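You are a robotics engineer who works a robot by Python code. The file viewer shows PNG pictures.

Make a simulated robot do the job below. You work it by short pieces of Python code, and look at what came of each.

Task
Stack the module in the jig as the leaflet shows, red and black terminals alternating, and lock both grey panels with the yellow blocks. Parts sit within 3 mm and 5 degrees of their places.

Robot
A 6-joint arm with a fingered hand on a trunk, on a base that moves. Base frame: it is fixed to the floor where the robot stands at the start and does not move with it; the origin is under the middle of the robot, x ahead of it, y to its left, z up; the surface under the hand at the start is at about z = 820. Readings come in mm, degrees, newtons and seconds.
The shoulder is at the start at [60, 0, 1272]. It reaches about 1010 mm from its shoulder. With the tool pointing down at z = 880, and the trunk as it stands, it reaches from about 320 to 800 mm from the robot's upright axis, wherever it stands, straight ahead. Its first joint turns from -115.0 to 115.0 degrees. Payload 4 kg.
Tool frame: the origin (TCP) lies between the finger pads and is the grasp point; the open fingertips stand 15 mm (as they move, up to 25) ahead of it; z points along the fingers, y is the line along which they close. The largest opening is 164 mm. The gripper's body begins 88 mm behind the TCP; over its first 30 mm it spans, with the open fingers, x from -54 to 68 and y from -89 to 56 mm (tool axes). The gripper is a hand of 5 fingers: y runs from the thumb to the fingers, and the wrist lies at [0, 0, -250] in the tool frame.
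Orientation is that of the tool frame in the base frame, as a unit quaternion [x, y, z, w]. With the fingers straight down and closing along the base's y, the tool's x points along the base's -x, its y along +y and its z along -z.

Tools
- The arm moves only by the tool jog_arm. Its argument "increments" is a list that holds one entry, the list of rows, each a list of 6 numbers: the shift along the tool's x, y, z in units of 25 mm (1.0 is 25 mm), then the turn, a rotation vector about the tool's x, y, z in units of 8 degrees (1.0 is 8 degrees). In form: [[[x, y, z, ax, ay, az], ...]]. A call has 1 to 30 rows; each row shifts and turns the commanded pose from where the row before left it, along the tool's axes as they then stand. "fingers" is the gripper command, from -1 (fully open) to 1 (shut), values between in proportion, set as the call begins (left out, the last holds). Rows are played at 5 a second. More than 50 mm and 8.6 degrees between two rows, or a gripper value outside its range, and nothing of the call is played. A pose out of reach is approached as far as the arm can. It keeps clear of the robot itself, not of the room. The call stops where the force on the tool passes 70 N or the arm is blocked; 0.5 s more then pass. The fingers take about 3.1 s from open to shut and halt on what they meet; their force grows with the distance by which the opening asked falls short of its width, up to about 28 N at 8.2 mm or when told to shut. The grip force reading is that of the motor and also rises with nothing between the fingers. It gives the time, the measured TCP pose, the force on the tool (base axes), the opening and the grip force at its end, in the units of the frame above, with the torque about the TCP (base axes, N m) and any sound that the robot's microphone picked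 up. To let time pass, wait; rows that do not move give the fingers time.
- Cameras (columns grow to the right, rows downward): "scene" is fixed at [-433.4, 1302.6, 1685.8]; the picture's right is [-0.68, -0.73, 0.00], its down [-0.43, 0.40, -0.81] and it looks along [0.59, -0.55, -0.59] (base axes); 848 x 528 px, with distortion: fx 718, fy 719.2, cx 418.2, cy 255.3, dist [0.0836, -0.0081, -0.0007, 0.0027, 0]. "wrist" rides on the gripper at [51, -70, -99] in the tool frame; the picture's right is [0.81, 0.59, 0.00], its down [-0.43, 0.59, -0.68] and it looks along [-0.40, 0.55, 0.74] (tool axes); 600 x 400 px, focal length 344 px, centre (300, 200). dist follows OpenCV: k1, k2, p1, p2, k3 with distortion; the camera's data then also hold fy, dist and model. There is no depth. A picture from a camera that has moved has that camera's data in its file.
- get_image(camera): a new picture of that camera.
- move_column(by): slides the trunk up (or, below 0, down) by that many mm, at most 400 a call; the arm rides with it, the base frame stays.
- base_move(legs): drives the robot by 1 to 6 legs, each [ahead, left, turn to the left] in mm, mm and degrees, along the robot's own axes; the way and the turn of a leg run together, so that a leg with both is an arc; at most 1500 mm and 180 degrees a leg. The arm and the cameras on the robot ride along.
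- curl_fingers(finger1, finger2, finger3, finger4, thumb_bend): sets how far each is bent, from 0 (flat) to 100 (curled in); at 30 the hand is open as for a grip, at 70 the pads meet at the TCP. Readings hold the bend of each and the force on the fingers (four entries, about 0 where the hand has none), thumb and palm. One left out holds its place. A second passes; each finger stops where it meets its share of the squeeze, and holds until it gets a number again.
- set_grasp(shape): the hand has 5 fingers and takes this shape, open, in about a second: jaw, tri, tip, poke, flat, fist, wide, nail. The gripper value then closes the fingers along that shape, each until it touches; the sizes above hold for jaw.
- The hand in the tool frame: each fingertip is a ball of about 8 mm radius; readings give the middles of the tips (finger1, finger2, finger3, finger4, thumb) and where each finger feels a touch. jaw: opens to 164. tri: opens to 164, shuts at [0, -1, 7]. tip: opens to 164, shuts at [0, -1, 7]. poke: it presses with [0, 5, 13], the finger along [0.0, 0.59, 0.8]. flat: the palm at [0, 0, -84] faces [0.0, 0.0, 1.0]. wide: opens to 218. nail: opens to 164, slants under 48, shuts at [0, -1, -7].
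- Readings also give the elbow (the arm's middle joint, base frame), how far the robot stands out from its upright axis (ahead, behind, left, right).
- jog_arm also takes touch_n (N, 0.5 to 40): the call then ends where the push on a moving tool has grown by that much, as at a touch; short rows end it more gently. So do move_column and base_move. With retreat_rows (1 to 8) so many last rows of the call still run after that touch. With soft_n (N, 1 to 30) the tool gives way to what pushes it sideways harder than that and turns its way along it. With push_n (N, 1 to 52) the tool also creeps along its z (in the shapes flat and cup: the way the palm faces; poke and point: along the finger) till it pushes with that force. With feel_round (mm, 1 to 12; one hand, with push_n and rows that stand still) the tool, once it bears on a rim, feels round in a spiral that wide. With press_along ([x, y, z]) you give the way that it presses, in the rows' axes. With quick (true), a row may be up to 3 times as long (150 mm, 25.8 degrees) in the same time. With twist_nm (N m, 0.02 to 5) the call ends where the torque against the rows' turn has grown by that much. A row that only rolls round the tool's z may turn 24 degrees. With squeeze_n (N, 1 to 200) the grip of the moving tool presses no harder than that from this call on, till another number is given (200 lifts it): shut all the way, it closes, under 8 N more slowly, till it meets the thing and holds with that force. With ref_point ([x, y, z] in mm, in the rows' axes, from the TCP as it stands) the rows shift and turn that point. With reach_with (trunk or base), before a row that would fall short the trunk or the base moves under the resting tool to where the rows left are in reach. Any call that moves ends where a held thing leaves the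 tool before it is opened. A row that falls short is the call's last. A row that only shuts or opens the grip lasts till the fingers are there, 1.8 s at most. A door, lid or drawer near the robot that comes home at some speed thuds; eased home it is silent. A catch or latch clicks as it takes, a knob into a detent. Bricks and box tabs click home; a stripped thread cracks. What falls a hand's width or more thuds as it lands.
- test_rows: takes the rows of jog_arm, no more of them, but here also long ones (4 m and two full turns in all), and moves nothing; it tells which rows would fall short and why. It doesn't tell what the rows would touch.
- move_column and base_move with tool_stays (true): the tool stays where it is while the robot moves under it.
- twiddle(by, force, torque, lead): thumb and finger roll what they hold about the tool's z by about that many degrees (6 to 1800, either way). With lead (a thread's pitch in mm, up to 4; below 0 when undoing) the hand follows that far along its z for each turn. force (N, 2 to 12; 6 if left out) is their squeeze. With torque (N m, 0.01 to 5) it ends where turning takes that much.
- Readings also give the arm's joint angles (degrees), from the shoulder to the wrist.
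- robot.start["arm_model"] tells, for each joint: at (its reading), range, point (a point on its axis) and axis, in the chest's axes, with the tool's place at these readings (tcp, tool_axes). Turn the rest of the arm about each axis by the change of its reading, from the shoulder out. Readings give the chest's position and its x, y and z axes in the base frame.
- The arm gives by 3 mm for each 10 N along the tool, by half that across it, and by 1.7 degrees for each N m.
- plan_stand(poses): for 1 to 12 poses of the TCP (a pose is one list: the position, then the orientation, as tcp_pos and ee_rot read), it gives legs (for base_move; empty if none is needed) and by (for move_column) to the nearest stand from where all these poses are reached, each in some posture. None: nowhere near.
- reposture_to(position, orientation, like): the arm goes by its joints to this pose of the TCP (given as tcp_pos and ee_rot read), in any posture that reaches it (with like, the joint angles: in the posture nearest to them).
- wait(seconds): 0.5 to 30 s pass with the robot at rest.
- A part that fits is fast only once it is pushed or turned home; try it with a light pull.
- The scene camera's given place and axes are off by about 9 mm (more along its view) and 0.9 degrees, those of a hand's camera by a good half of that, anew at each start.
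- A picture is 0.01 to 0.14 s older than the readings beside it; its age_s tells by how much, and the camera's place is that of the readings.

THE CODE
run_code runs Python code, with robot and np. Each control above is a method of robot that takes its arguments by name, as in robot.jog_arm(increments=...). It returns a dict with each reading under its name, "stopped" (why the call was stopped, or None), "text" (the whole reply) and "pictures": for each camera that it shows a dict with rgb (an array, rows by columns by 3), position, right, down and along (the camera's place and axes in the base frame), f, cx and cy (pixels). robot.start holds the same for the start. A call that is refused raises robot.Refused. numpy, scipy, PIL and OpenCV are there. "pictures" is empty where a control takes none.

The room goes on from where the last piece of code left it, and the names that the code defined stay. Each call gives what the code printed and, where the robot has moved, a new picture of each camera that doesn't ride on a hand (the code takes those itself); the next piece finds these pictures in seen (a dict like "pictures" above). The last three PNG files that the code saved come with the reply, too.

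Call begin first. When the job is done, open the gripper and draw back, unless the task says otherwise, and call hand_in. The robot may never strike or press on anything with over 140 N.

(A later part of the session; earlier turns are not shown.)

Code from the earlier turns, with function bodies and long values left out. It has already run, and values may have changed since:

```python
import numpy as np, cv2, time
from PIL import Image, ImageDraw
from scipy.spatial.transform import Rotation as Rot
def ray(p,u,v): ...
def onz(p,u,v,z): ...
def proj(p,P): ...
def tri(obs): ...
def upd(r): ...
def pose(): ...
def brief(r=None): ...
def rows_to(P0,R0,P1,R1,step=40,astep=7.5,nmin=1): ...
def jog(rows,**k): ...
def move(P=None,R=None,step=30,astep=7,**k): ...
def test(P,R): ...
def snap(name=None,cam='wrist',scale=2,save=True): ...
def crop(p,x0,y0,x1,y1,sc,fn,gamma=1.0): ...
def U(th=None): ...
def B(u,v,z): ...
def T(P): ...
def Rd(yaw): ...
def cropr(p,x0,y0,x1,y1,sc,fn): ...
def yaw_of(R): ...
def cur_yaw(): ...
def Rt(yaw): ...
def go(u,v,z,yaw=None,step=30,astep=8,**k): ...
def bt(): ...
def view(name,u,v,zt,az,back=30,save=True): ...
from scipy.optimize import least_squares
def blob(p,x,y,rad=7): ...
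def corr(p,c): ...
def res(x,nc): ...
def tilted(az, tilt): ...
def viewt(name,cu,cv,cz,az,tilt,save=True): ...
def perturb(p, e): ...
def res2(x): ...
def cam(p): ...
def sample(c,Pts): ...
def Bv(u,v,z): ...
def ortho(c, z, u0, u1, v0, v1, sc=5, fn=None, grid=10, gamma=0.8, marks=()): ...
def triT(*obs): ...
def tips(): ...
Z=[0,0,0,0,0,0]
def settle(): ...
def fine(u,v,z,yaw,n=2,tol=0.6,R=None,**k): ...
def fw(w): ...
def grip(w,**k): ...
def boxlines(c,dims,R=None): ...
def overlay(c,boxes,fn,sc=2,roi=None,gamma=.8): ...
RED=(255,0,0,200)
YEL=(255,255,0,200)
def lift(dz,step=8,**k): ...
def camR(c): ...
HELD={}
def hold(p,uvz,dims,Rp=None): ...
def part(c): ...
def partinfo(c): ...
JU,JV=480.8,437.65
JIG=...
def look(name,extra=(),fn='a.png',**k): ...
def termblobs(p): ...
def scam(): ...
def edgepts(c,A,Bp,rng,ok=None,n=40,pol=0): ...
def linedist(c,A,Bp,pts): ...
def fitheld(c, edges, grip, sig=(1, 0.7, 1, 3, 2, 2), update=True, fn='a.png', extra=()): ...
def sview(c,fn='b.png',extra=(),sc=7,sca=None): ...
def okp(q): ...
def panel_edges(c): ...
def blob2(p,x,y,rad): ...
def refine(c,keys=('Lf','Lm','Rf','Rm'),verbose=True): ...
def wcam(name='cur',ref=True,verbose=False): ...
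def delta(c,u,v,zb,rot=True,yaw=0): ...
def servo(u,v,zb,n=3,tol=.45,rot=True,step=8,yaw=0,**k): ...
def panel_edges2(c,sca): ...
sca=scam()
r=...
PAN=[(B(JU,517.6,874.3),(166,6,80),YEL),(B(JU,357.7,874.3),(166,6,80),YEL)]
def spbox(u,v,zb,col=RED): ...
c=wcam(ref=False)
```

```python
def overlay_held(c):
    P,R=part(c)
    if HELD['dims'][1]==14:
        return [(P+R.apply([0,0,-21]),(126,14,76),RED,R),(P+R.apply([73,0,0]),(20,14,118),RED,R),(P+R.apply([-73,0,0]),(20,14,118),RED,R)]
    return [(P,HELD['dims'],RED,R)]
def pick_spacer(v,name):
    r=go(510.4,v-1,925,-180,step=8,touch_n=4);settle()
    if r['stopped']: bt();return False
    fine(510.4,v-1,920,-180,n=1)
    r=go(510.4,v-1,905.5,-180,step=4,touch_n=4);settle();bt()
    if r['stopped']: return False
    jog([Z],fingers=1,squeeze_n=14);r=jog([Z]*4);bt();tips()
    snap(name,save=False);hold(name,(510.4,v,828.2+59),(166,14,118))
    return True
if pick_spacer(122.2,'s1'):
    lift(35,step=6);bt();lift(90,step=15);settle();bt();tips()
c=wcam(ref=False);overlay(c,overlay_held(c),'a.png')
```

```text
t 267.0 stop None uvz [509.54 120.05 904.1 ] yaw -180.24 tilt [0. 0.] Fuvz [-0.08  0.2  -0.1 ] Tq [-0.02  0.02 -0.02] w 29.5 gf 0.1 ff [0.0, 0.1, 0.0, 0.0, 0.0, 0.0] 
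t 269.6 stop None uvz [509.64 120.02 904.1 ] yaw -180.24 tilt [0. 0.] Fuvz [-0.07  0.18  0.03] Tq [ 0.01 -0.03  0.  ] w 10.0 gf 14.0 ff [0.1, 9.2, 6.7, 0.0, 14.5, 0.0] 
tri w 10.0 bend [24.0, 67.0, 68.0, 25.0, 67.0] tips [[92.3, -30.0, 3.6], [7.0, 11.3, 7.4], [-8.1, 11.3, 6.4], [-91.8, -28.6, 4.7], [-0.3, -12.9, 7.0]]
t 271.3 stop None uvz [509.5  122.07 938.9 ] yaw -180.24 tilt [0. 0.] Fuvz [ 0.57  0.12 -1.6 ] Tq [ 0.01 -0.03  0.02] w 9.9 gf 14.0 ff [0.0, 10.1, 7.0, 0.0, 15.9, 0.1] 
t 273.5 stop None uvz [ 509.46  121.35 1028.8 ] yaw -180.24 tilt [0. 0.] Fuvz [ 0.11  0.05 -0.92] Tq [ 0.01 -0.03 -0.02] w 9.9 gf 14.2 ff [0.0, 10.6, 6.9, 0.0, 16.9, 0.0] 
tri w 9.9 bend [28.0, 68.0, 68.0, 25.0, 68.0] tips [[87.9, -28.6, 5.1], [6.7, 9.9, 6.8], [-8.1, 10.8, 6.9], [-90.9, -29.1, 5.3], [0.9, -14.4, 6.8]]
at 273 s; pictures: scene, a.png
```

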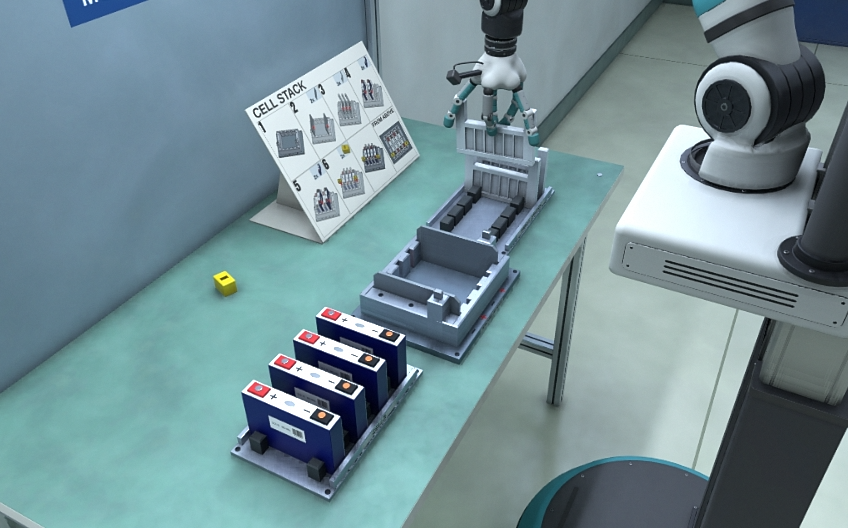

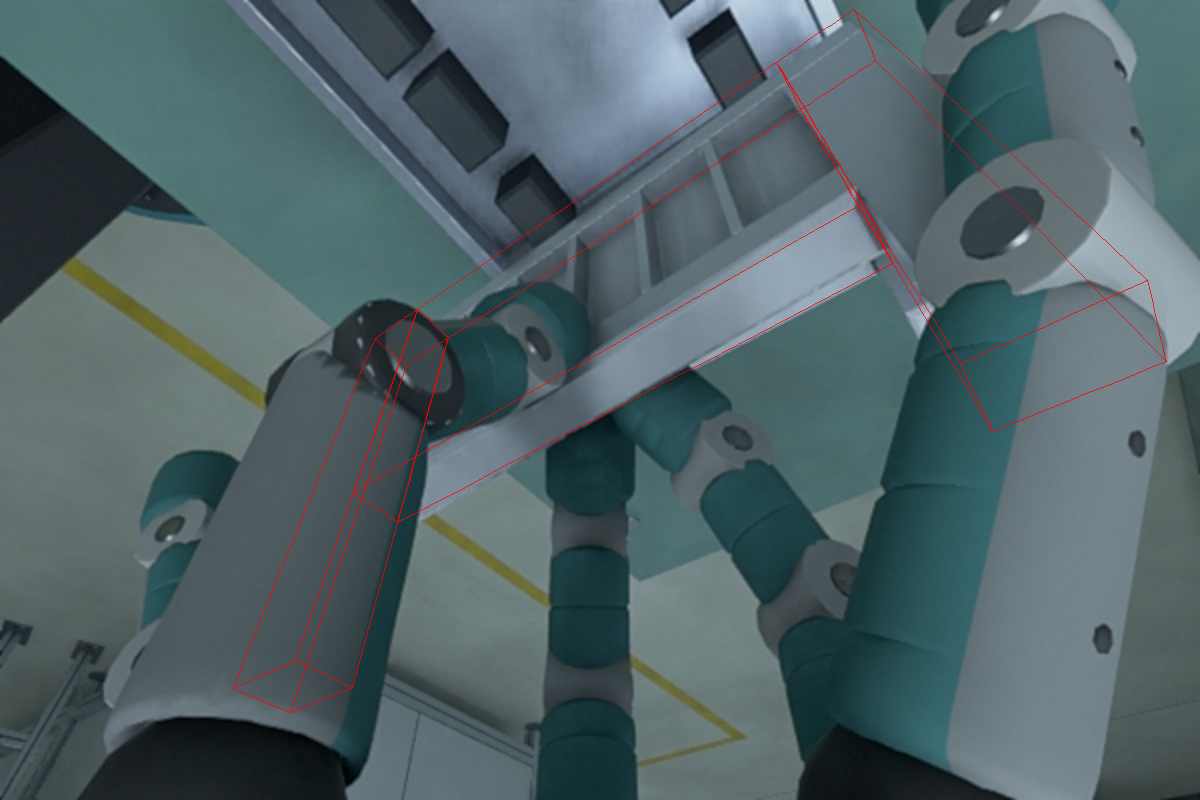

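```python
_ov=overlay
def overlay(c,boxes,fn,**k):
    bb=[]
    for b in boxes:
        if len(b)>3 and tuple(b[1])==(166,14,118):
            P,R=b[0],b[3];bb+=[(P+R.apply([0,0,-21]),(126,14,76),RED,R),(P+R.apply([73,0,0]),(20,14,118),RED,R),(P+R.apply([-73,0,0]),(20,14,118),RED,R)]
        else: bb.append(b)
    return _ov(c,bb,fn,**k)
def sp_edges(c,sca=None,k=1):
    e=[(c,[-60,7,-59],[80,7,-59],3*k,lambda q:238<q[0]<420),(c,[-60,7,17],[60,7,17],4*k,lambda q:305<q[0]<425),(c,[-60,-7,17],[60,-7,17],4*k,lambda q:305<q[0]<430 or 218<q[0]<268),(c,[83,7,-55],[83,7,10],3*k,lambda q:q[0]<460),(c,[63,7,20],[63,7,55],2*k,lambda q:q[0]<455)]
    if sca is not None:
        e+=[(sca,[83,7,-55],[83,7,0],1.5,None),(sca,[-83,-7,-55],[-83,-7,-5],1.5,None),(sca,[-75,7,-59],[75,7,-59],1.5,None)]
    return e
go(JU,395.6,1030,-180,step=20);settle();bt();tips()
c=wcam();sca=scam();fitheld(c,sp_edges(c,None,2.5),[0,0,11],sig=(1,1,1,3,2,3));sview(c,sca=sca)
```

```text
t 277.2 stop None uvz [ 480.14  396.48 1031.7 ] yaw -180.24 tilt [0.02 0.11] Fuvz [ 0.16  0.09 -0.29] Tq [0.01 0.02 0.01] w 11.0 gf 14.3 ff [0.0, 10.2, 7.1, 0.1, 17.1, 0.0] 
tri w 11.0 bend [28.0, 68.0, 68.0, 25.0, 67.0] tips [[87.9, -28.6, 5.1], [6.7, 9.9, 6.8], [-8.1, 10.8, 6.9], [-90.9, -29.1, 5.3], [0.9, -14.4, 6.8]]
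fit [-1.21  1.14  1.49 -3.11 -0.03  1.61] n [34, 15, 26, 26, 26] med 0.2320278068121657
part bottom [480.85 395.61 955.86] [-3.12 -0.09  1.72]
at 277 s; pictures: scene, a.png, b.png
```

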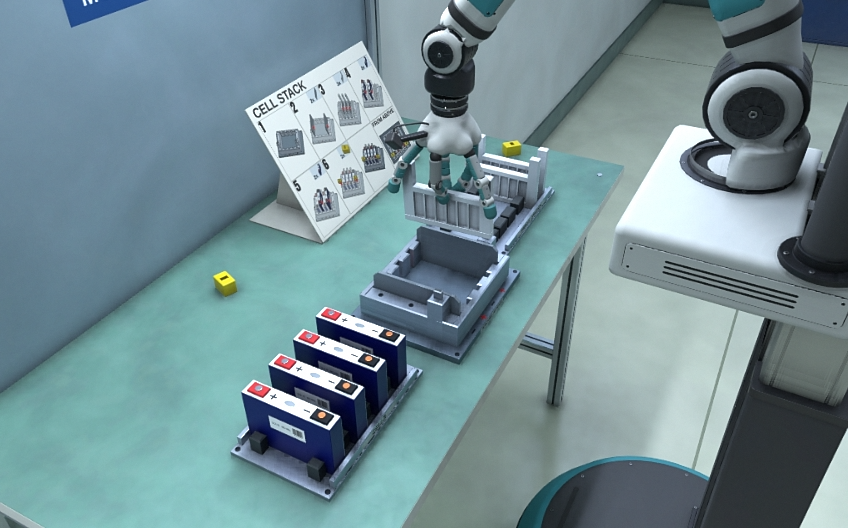

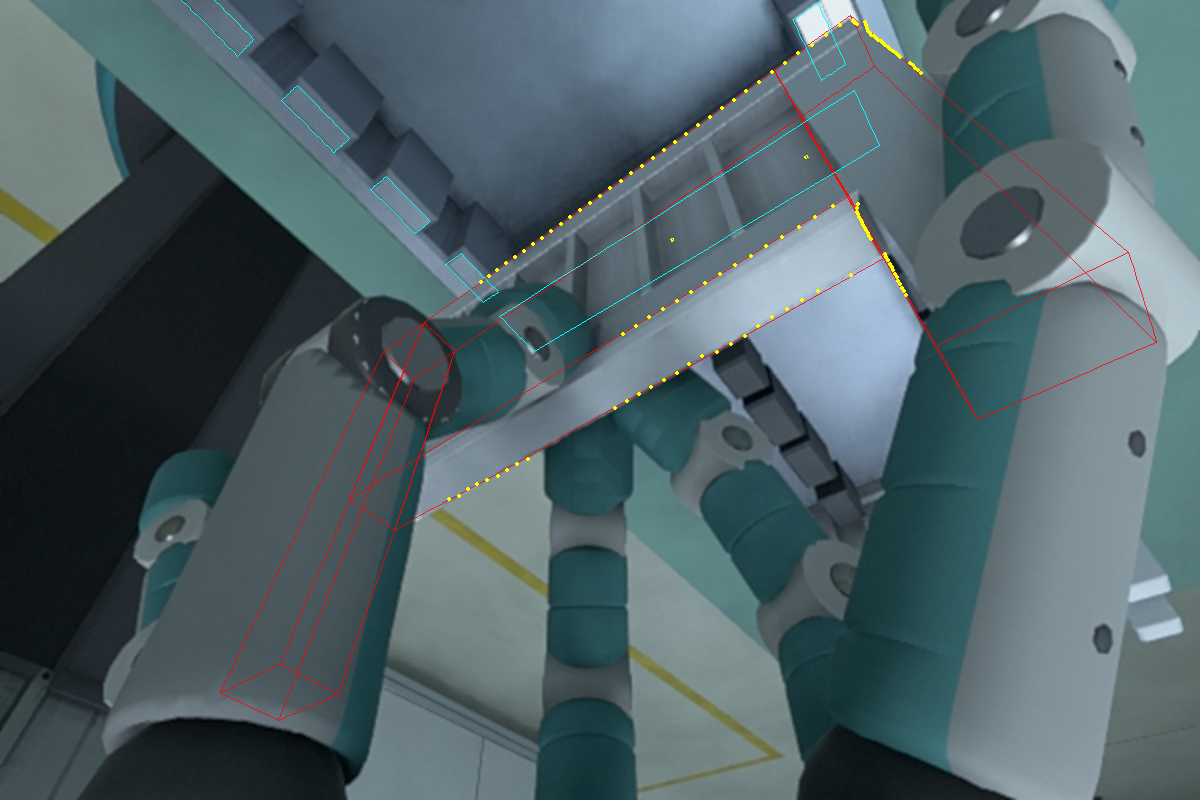

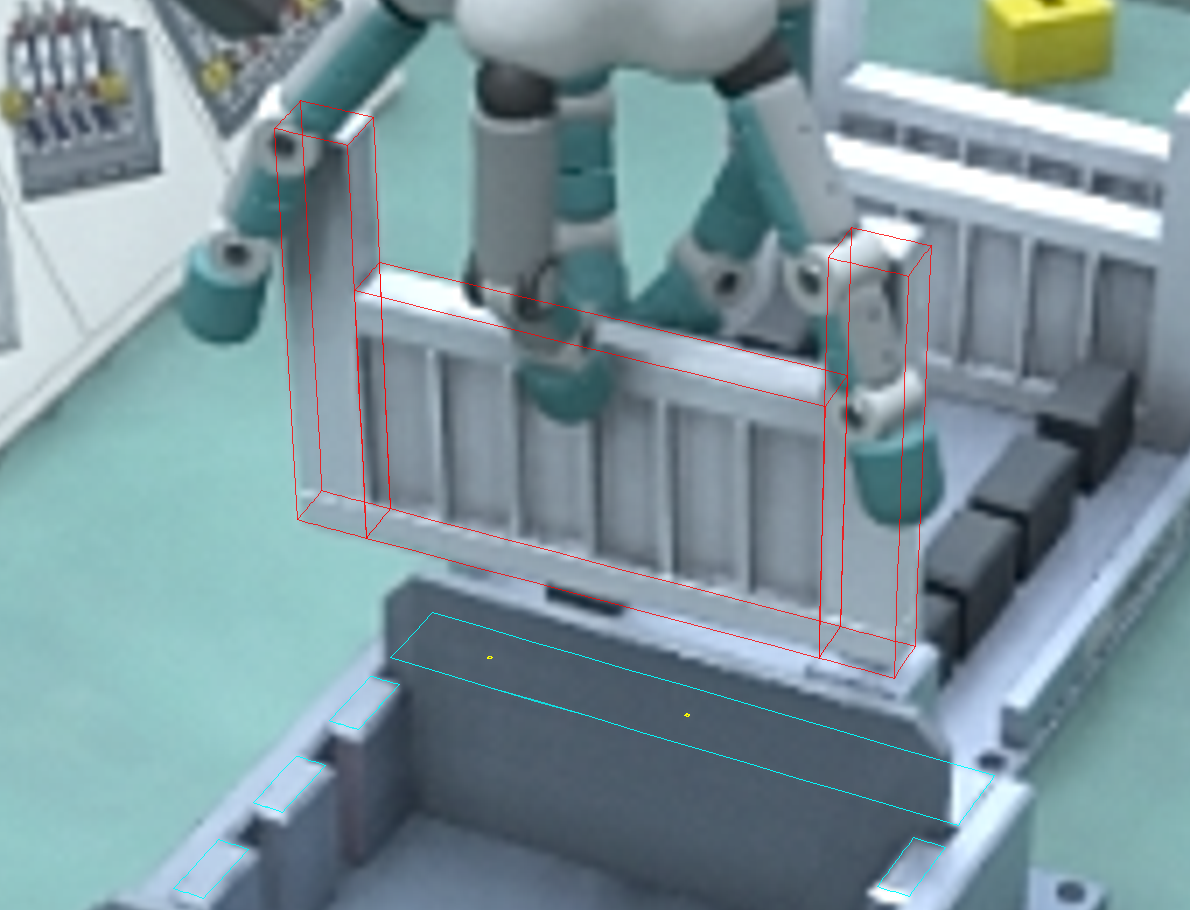

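```python
crop(c,360,0,470,80,10,'b.png',gamma=.7)
keep=dict(HELD);hold('s1',(510.4,122.2,828.2+59),(166,14,118));c1=cam('s1')
fitheld(c1,sp_edges(c1,None,1.5),[0,0,11],sig=(1,1,1,3,2,3),fn='a.png');HELD.update(keep)
q=proj(sca,part(c)[0])[0].astype(int);crop(sca,q[0]-55,q[1],q[0]+55,q[1]+50,12,'c.png')
```

```text
fit [-0.59  1.06  2.35 -0.55  0.15 -0.07] n [16, 16, 28, 23, 18] med 0.28557890325861884
part bottom [509.63 122.58 830.55] [-0.55  0.15 -0.07]
at 277 s; pictures: b.png, a.png, c.png
```

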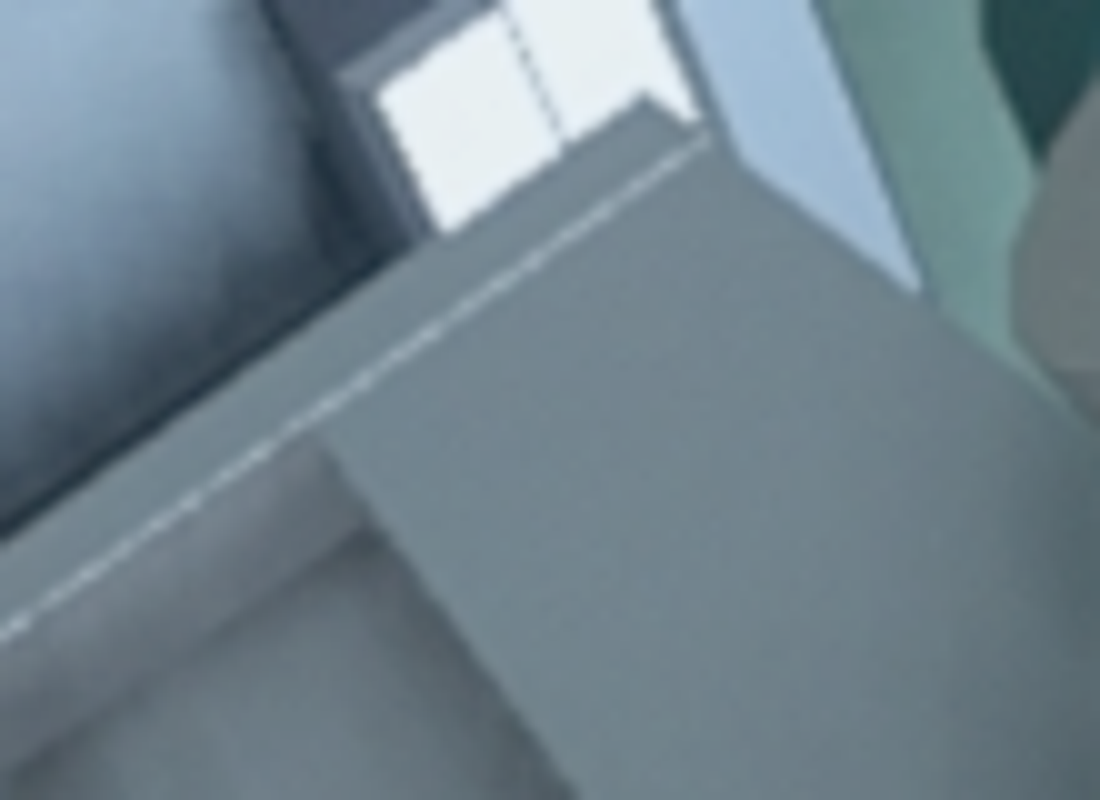

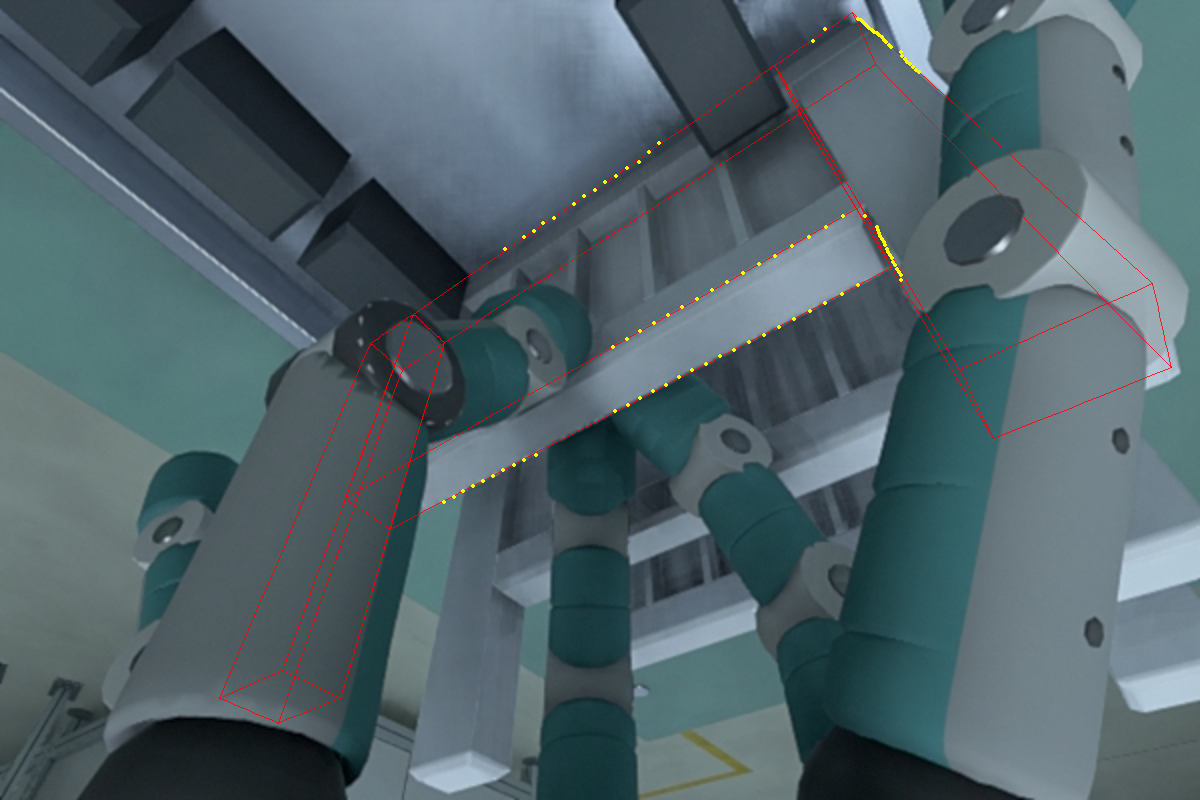

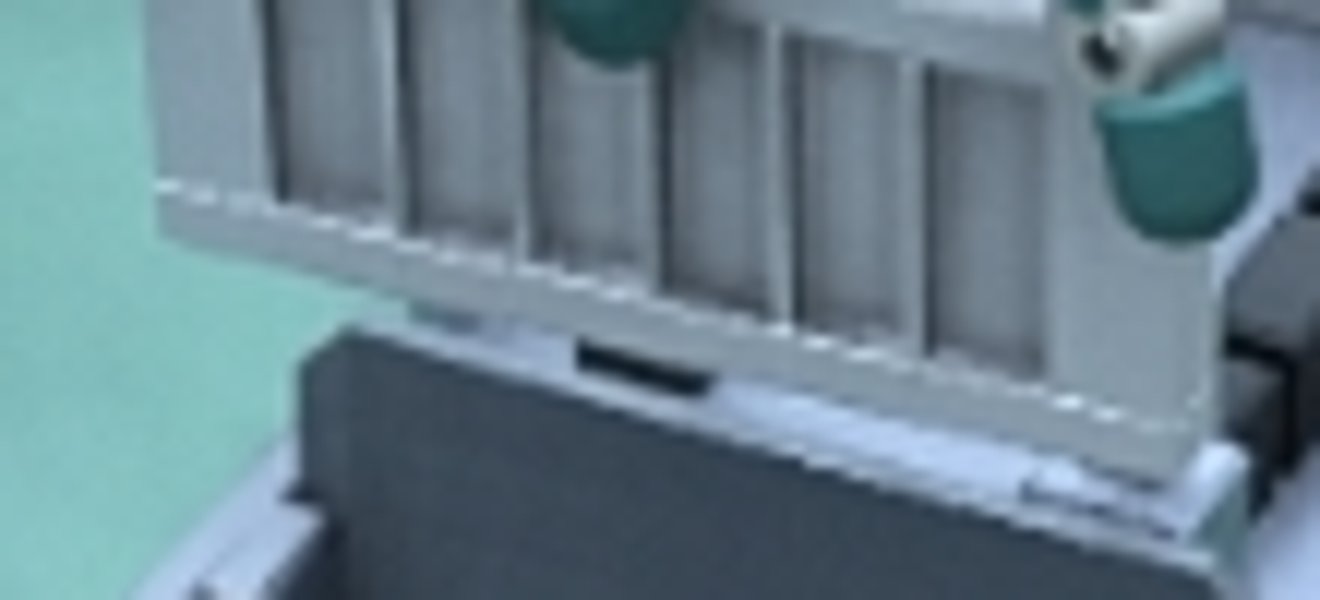

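```python
def sp_edges(c,sca=None,k=1):
    e=[(c,[-60,7,-58],[80,7,-58],3*k,lambda q:238<q[0]<420),(c,[-60,6.5,16.7],[60,6.5,16.7],4*k,lambda q:305<q[0]<425),(c,[-60,-7,16.5],[60,-7,16.5],4*k,lambda q:305<q[0]<430 or 218<q[0]<268),(c,[83,6.3,-55],[83,6.3,10],3*k,lambda q:q[0]<460)]
    if sca is not None:
        e+=[(sca,[83,6.3,-55],[83,6.3,0],1.5,None),(sca,[-83,-6.3,-55],[-83,-6.3,-5],1.5,None),(sca,[-75,7,-58.3],[75,7,-58.3],1.5,None)]
    return e
SIG=(.7,1,.4,3,1.5,3)
keep=dict(HELD);hold('s1',(510.4,122.2,828.2+59),(166,14,118));c1=cam('s1')
fitheld(c1,sp_edges(c1,None,1.5),[0,0,11],sig=SIG,fn='c.png')
hold('s1',(510.4,122.2,828.2+59),(166,14,118))
fitheld(c,sp_edges(c,None,2.5),[0,0,11],sig=SIG)
def approach(v,edges,grip_,zs=(925,895),sig=None,u=JU):
    for z in zs:
        c=wcam();r=jog(rows_to(*delta(c,u,v,z),step=8,astep=1.5)+[Z],touch_n=3);settle()
        if r['stopped']: print('STOPPED',r['stopped']);bt();return wcam()
        c=wcam();fitheld(c,edges(c),grip_,sig=sig or SIG)
    return c
c=approach(395.6,sp_edges,[0,0,11],zs=(925,900,890,884));bt();sview(c)
```

```text
fit [-1.05  3.81  6.37 -1.27  0.21 -0.1 ] n [18, 15, 27, 22] med 0.23299430264757692
part bottom [509.09 124.45 834.59] [-1.27  0.21 -0.1 ]
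fit [-0.47  3.17  4.64 -3.52  1.18  1.13] n [33, 15, 27, 25] med 0.1051352394710953
part bottom [480.09 397.12 959.05] [-3.54  1.12  1.25]
fit [-0.25 -0.    0.03  0.1   0.27  0.18] n [33, 15, 27, 26] med 0.11815420477558373
part bottom [480.1  395.4  923.77] [-0.02  0.19  0.27]
fit [ 0.04 -0.03  0.03 -0.14 -0.3   0.03] n [33, 15, 27, 27] med 0.10626892651821979
part bottom [481.48 395.78 900.82] [-0.16 -0.08  0.33]
fit [-0.15  0.05 -0.03 -0.02 -0.17  0.02] n [33, 15, 16, 27] med 0.07521978088698116
part bottom [481.02 394.78 891.11] [-0.05 -0.64 -0.21]
fit [-0.08  0.   -0.05  0.03 -0.22  0.05] n [33, 15, 27, 25] med 0.10329916513487136
part bottom [480.2  395.02 884.26] [ 0.17 -0.08 -0.12]
t 285.1 stop None uvz [480.25 387.88 955.2 ] yaw -181.71 tilt [0.91 3.68] Fuvz [-0.   -0.14 -0.25] Tq [-0.03 -0.01  0.01] w 9.9 gf 13.7 ff [0.0, 10.2, 6.4, 0.0, 16.7, 0.1]
at 285 s; pictures: scene, c.png, a.png, b.png
```

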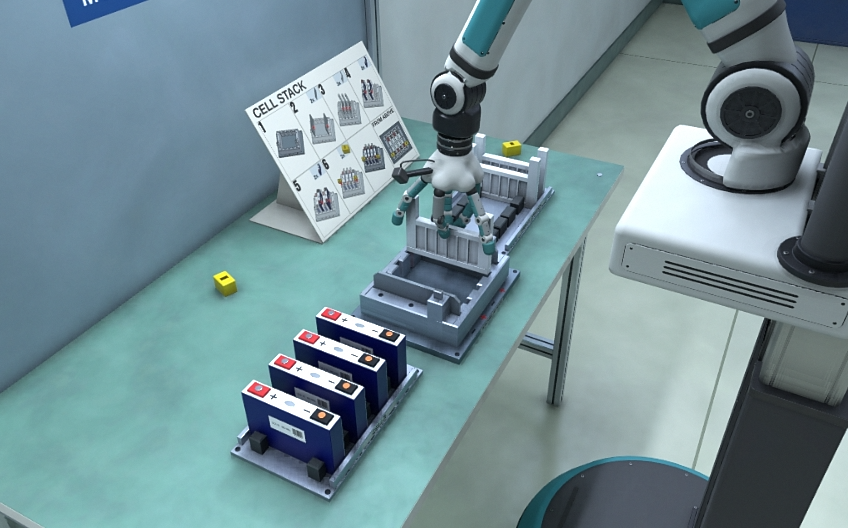

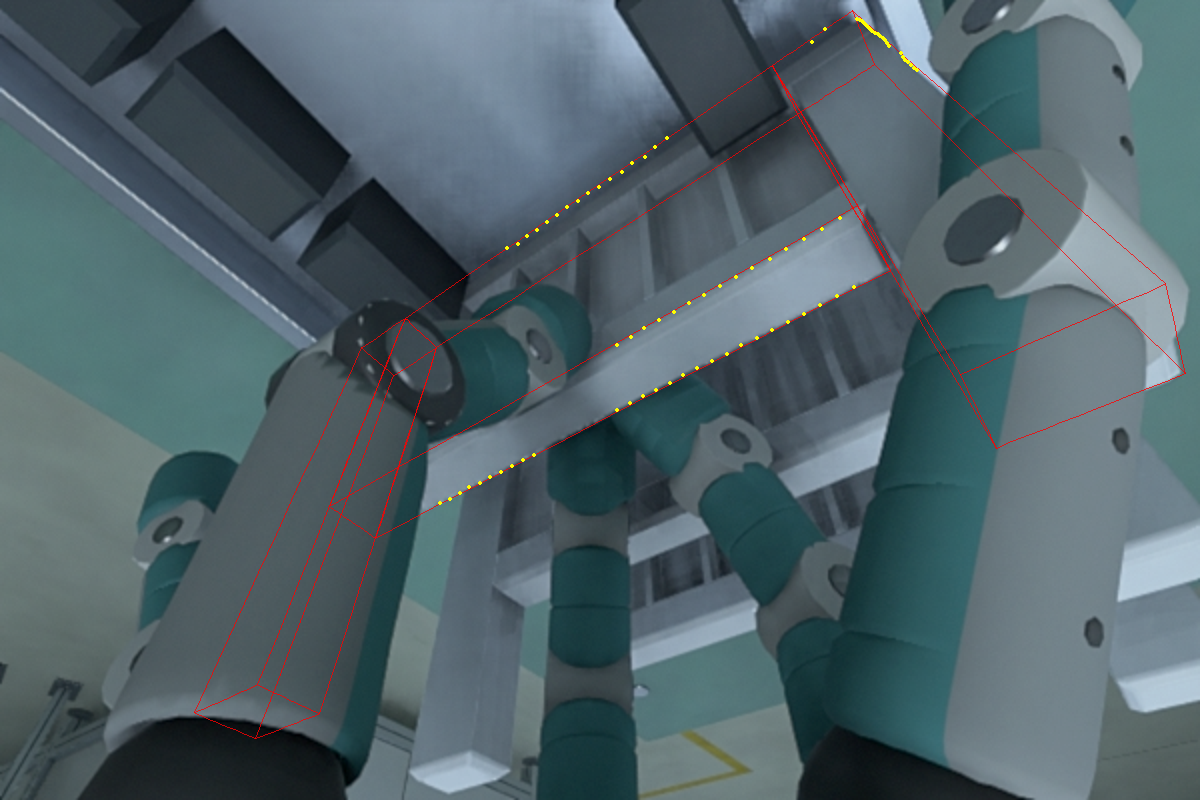

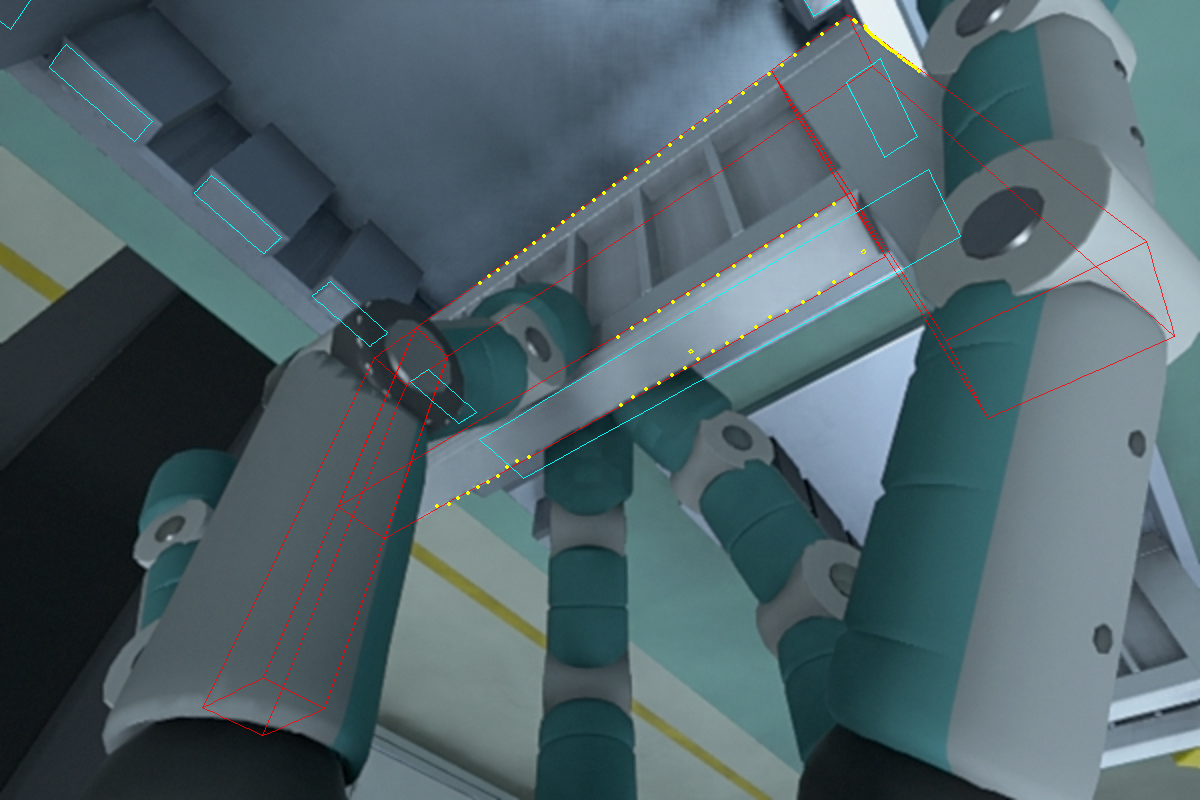

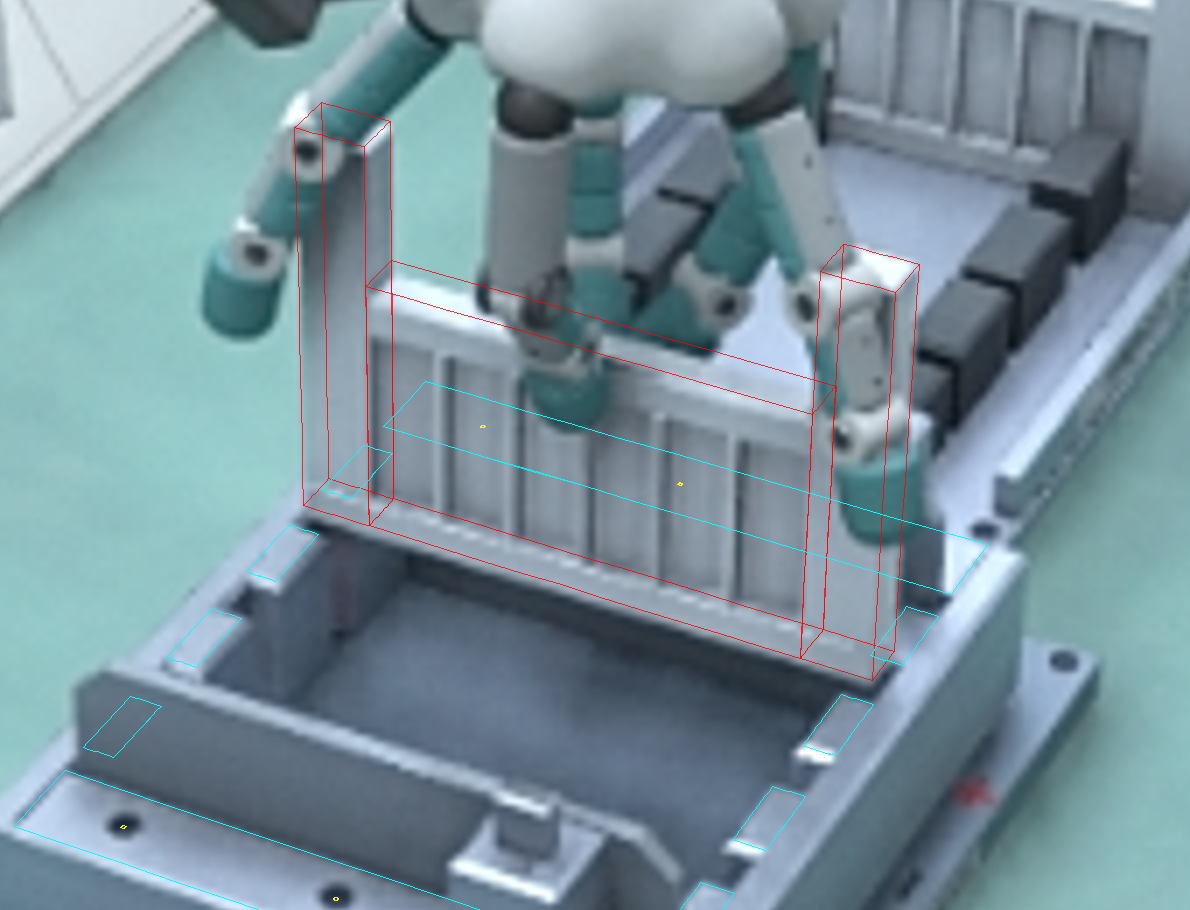

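```python
lift(10,step=4);settle();bt()
def fitheld(c,edges,grip,sig=(1,.7,1,3,2,2),update=True,fn='a.png',extra=(),se=.45):
    P0,Rp=part(c);grip=np.array(grip,float)
    def pz(x):
        R=Rp*Rot.from_rotvec(np.radians(x[3:]));return P0+Rp.apply(grip+x[:3])-R.apply(grip),R
    x=np.zeros(6)
    for it in range(2):
        P,R=pz(x)
        pts=[edgepts(cc,P+R.apply(A),P+R.apply(Bp),rng if it==0 else min(rng,2.5),ok) for cc,A,Bp,rng,ok in edges]
        use=[(e,np.array(pt)) for e,pt in zip(edges,pts) if len(pt)>=3]
        def d(x):
            P,R=pz(x);return [linedist(e[0],P+R.apply(e[1]),P+R.apply(e[2]),pt) for e,pt in use]
        W=[np.ones(len(pt)) for e,pt in use]
        for k in range(6):
            o=least_squares(lambda x:np.concatenate([di*np.sqrt(w*min(4,len(w)/4)/len(w))/se for di,w in zip(d(x),W)]+[x/np.array(sig)]),x);x=o.x
            W=[1/(1+(di/(1.5 if k<2 else .7))**2) for di in d(x)]
    P,R=pz(x);print('fit',x,'n',[len(p) for p in pts],'res',np.array([np.median(di) for di in d(x)]))
    if update: Rc=camR(c);HELD.update(t=Rc.inv().apply(P-c['position']),R=Rc.inv()*R)
    overlay(c,[(P,HELD['dims'],RED,R)]+JIG+list(extra),fn)
    I=Image.open(fn);dr=ImageDraw.Draw(I)
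    for (cc,*_),pt in zip(edges,pts):
        if cc is c:
            for q in pt: dr.ellipse([q[0]*2-1.5,q[1]*2-1.5,q[0]*2+1.5,q[1]*2+1.5],fill=(255,255,0))
    I.save(fn);print('part bottom',*partinfo(c))
def sp_edges(c,sca=None,k=1):
    e=[(c,[-60,7,-58.5],[80,7,-58.5],3*k,lambda q:238<q[0]<420),(c,[-60,7,17],[60,7,17],4*k,lambda q:305<q[0]<425),(c,[-60,-7,17],[60,-7,17],4*k,lambda q:305<q[0]<430 or 218<q[0]<268),(c,[83,6.7,-55],[83,6.7,10],3*k,lambda q:q[0]<460)]
    if sca is not None:
        e+=[(sca,[83,6.7,-55],[83,6.7,0],1.5,None),(sca,[-83,-6.7,-55],[-83,-6.7,-5],1.5,None),(sca,[-75,7,-58.6],[75,7,-58.6],2,None)]
    return e
SIG=(.7,1.2,.5,3,1.5,3)
hold('s1',(510.4,122.2,828.2+59),(166,14,118));c1=cam('s1')
fitheld(c1,sp_edges(c1,None,1.5),[0,0,11],sig=SIG,fn='c.png',update=False)
c=wcam();sca=scam()
fitheld(c,sp_edges(c,None,2.5),[0,0,11],sig=SIG)
fitheld(c,sp_edges(c,sca,1),[0,0,11],sig=SIG);sview(c,sca=sca)
```

```text
t 286.8 stop None uvz [480.65 389.96 964.3 ] yaw -181.71 tilt [0.91 3.68] Fuvz [ 0.34  0.38 -0.58] Tq [ 0.01 -0.    0.01] w 10.7 gf 14.6 ff [0.0, 10.7, 7.2, 0.0, 17.8, 0.0] 
fit [ 0.15 -0.27  0.39  0.02  0.5  -0.14] n [18, 16, 28, 22] res [ 0.02 -0.27  0.26  0.08]
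part bottom [510.4 122.2 828.2] [ 0. -0.  0.]
fit [ 0.14 -0.15  0.22 -0.8   1.09  1.28] n [33, 16, 30, 27] res [-0.07 -0.1   1.07 -0.01]
part bottom [480.3  395.94 888.82] [ 2.91  0.14 -0.2 ]
fit [ 0.08  0.29  0.48 -0.1   0.12 -0.09] n [33, 16, 29, 26, 40, 33, 40] res [-0.01 -0.1   1.02  0.08 -0.25 -0.32  0.29]
part bottom [480.24 396.09 889.31] [ 2.82  0.27 -0.28]
at 287 s; pictures: scene, c.png, a.png, b.png
```

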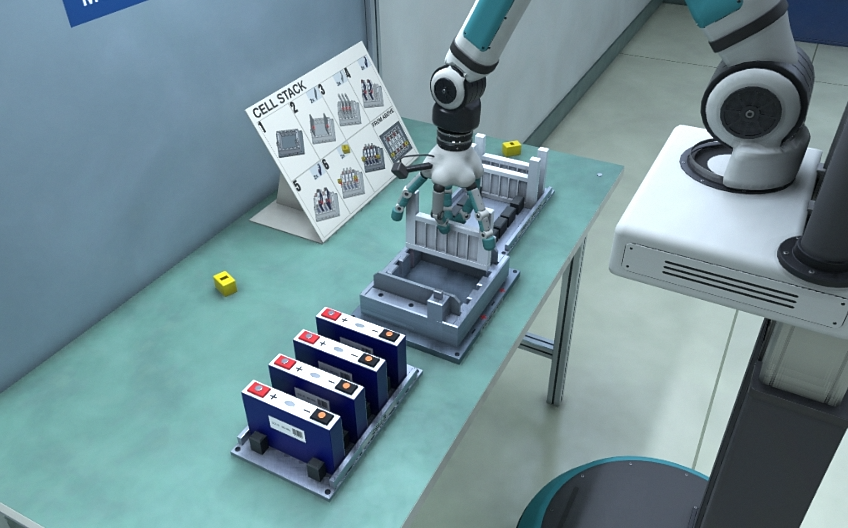

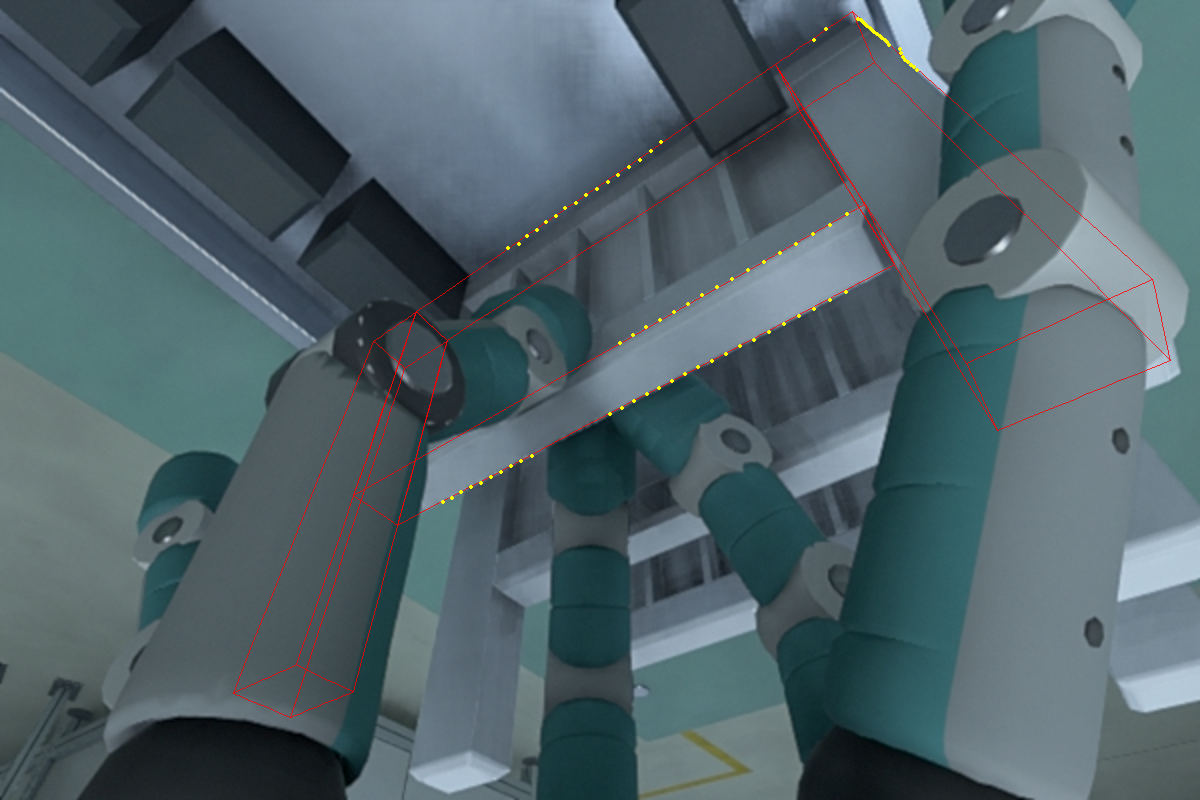

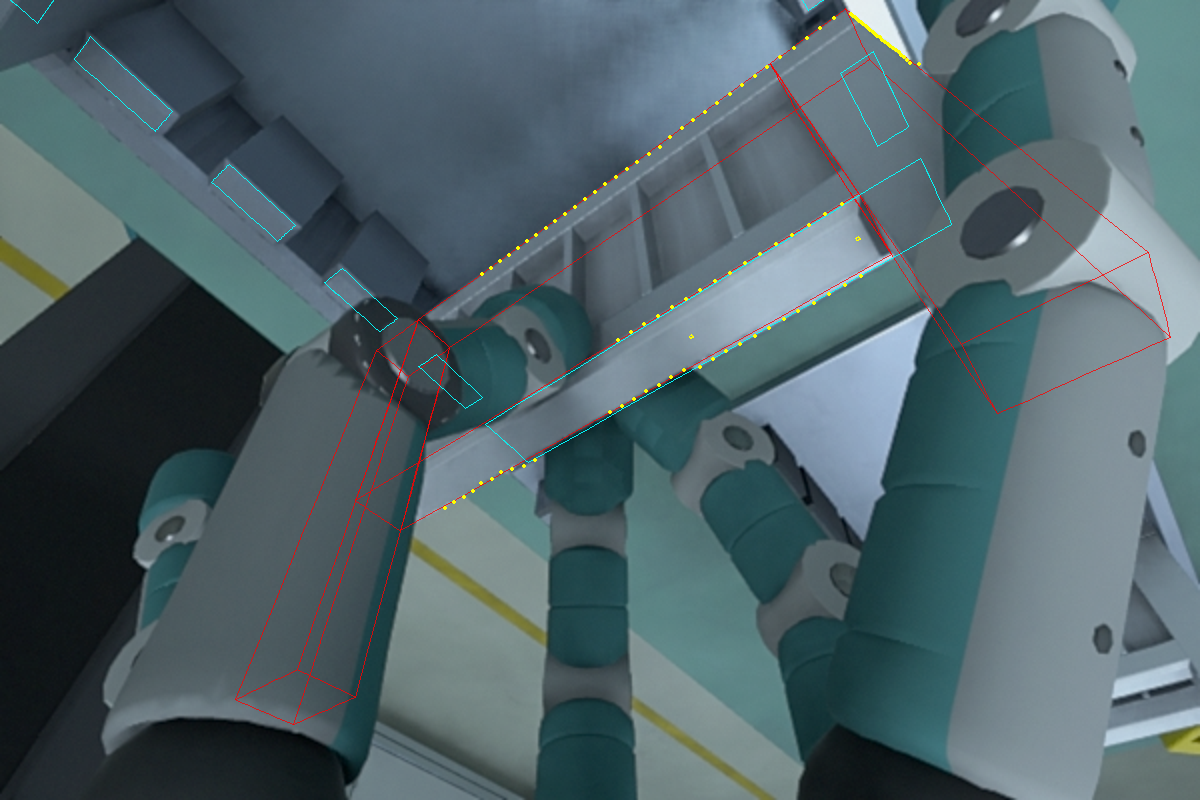

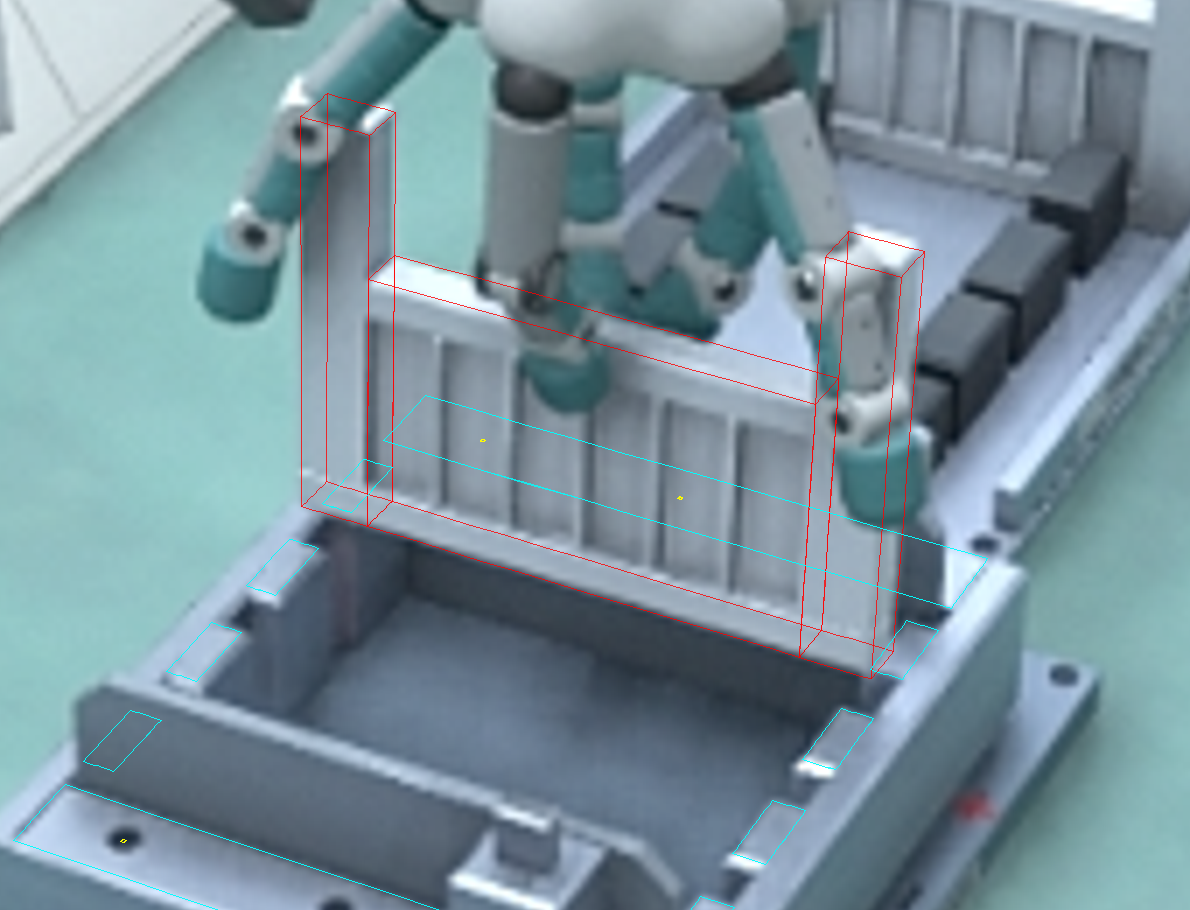

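```python
def approach(v,edges,grip_,zs,sig=None,u=JU,scene=True,yaw=0):
    for z in zs:
        c=wcam();r=jog(rows_to(*delta(c,u,v,z,yaw=yaw),step=8,astep=1.5)+[Z],touch_n=3);settle()
        if r['stopped']: print('STOPPED',r['stopped']);bt();return None
        c=wcam();fitheld(c,edges(c,scam() if scene else None),grip_,sig=sig or SIG)
    return c
def insert(zfloor=834.3,t1=4,t2=5):
    c=wcam();zb=partinfo(c)[0][2]
    r=lift(869-zb,step=2,touch_n=t1);bt();settle();c=wcam();print(partinfo(c))
    if r['stopped']: return False
    r=lift(zfloor+5-partinfo(c)[0][2],step=4,touch_n=t2);bt();settle()
    if r['stopped']: return False
    r=lift(-10,step=1.5,touch_n=t1);settle();bt();c=wcam();print(partinfo(c))
    return bool(r['stopped']) and partinfo(c)[0][2]<zfloor+2
c=approach(395.6,sp_edges,[0,0,11],(890,884))
b,a=partinfo(c)
if abs(b[0]-JU)<1.3 and abs(b[1]-395.6)<1.2 and np.abs(a).max()<.8: print('seated',insert())
sview(wcam())
```

```text
fit [-0.31  0.21  0.3  -0.07 -0.18  0.14] n [33, 16, 27, 27, 40, 40, 40] res [-0.09  0.06  0.   -0.11  0.29  0.45  0.71]
part bottom [481.74 396.28 889.41] [-0.19 -0.21  0.41]
fit [-0.1   0.25  0.45  0.53 -0.37 -0.32] n [32, 16, 28, 24, 40, 31, 40] res [-0.01 -0.02  0.14  0.11 -0.2  -0.3   0.39]
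part bottom [479.35 397.16 884.91] [ 0.74 -0.26 -0.46]
at 290 s; pictures: scene, a.png, b.png
```

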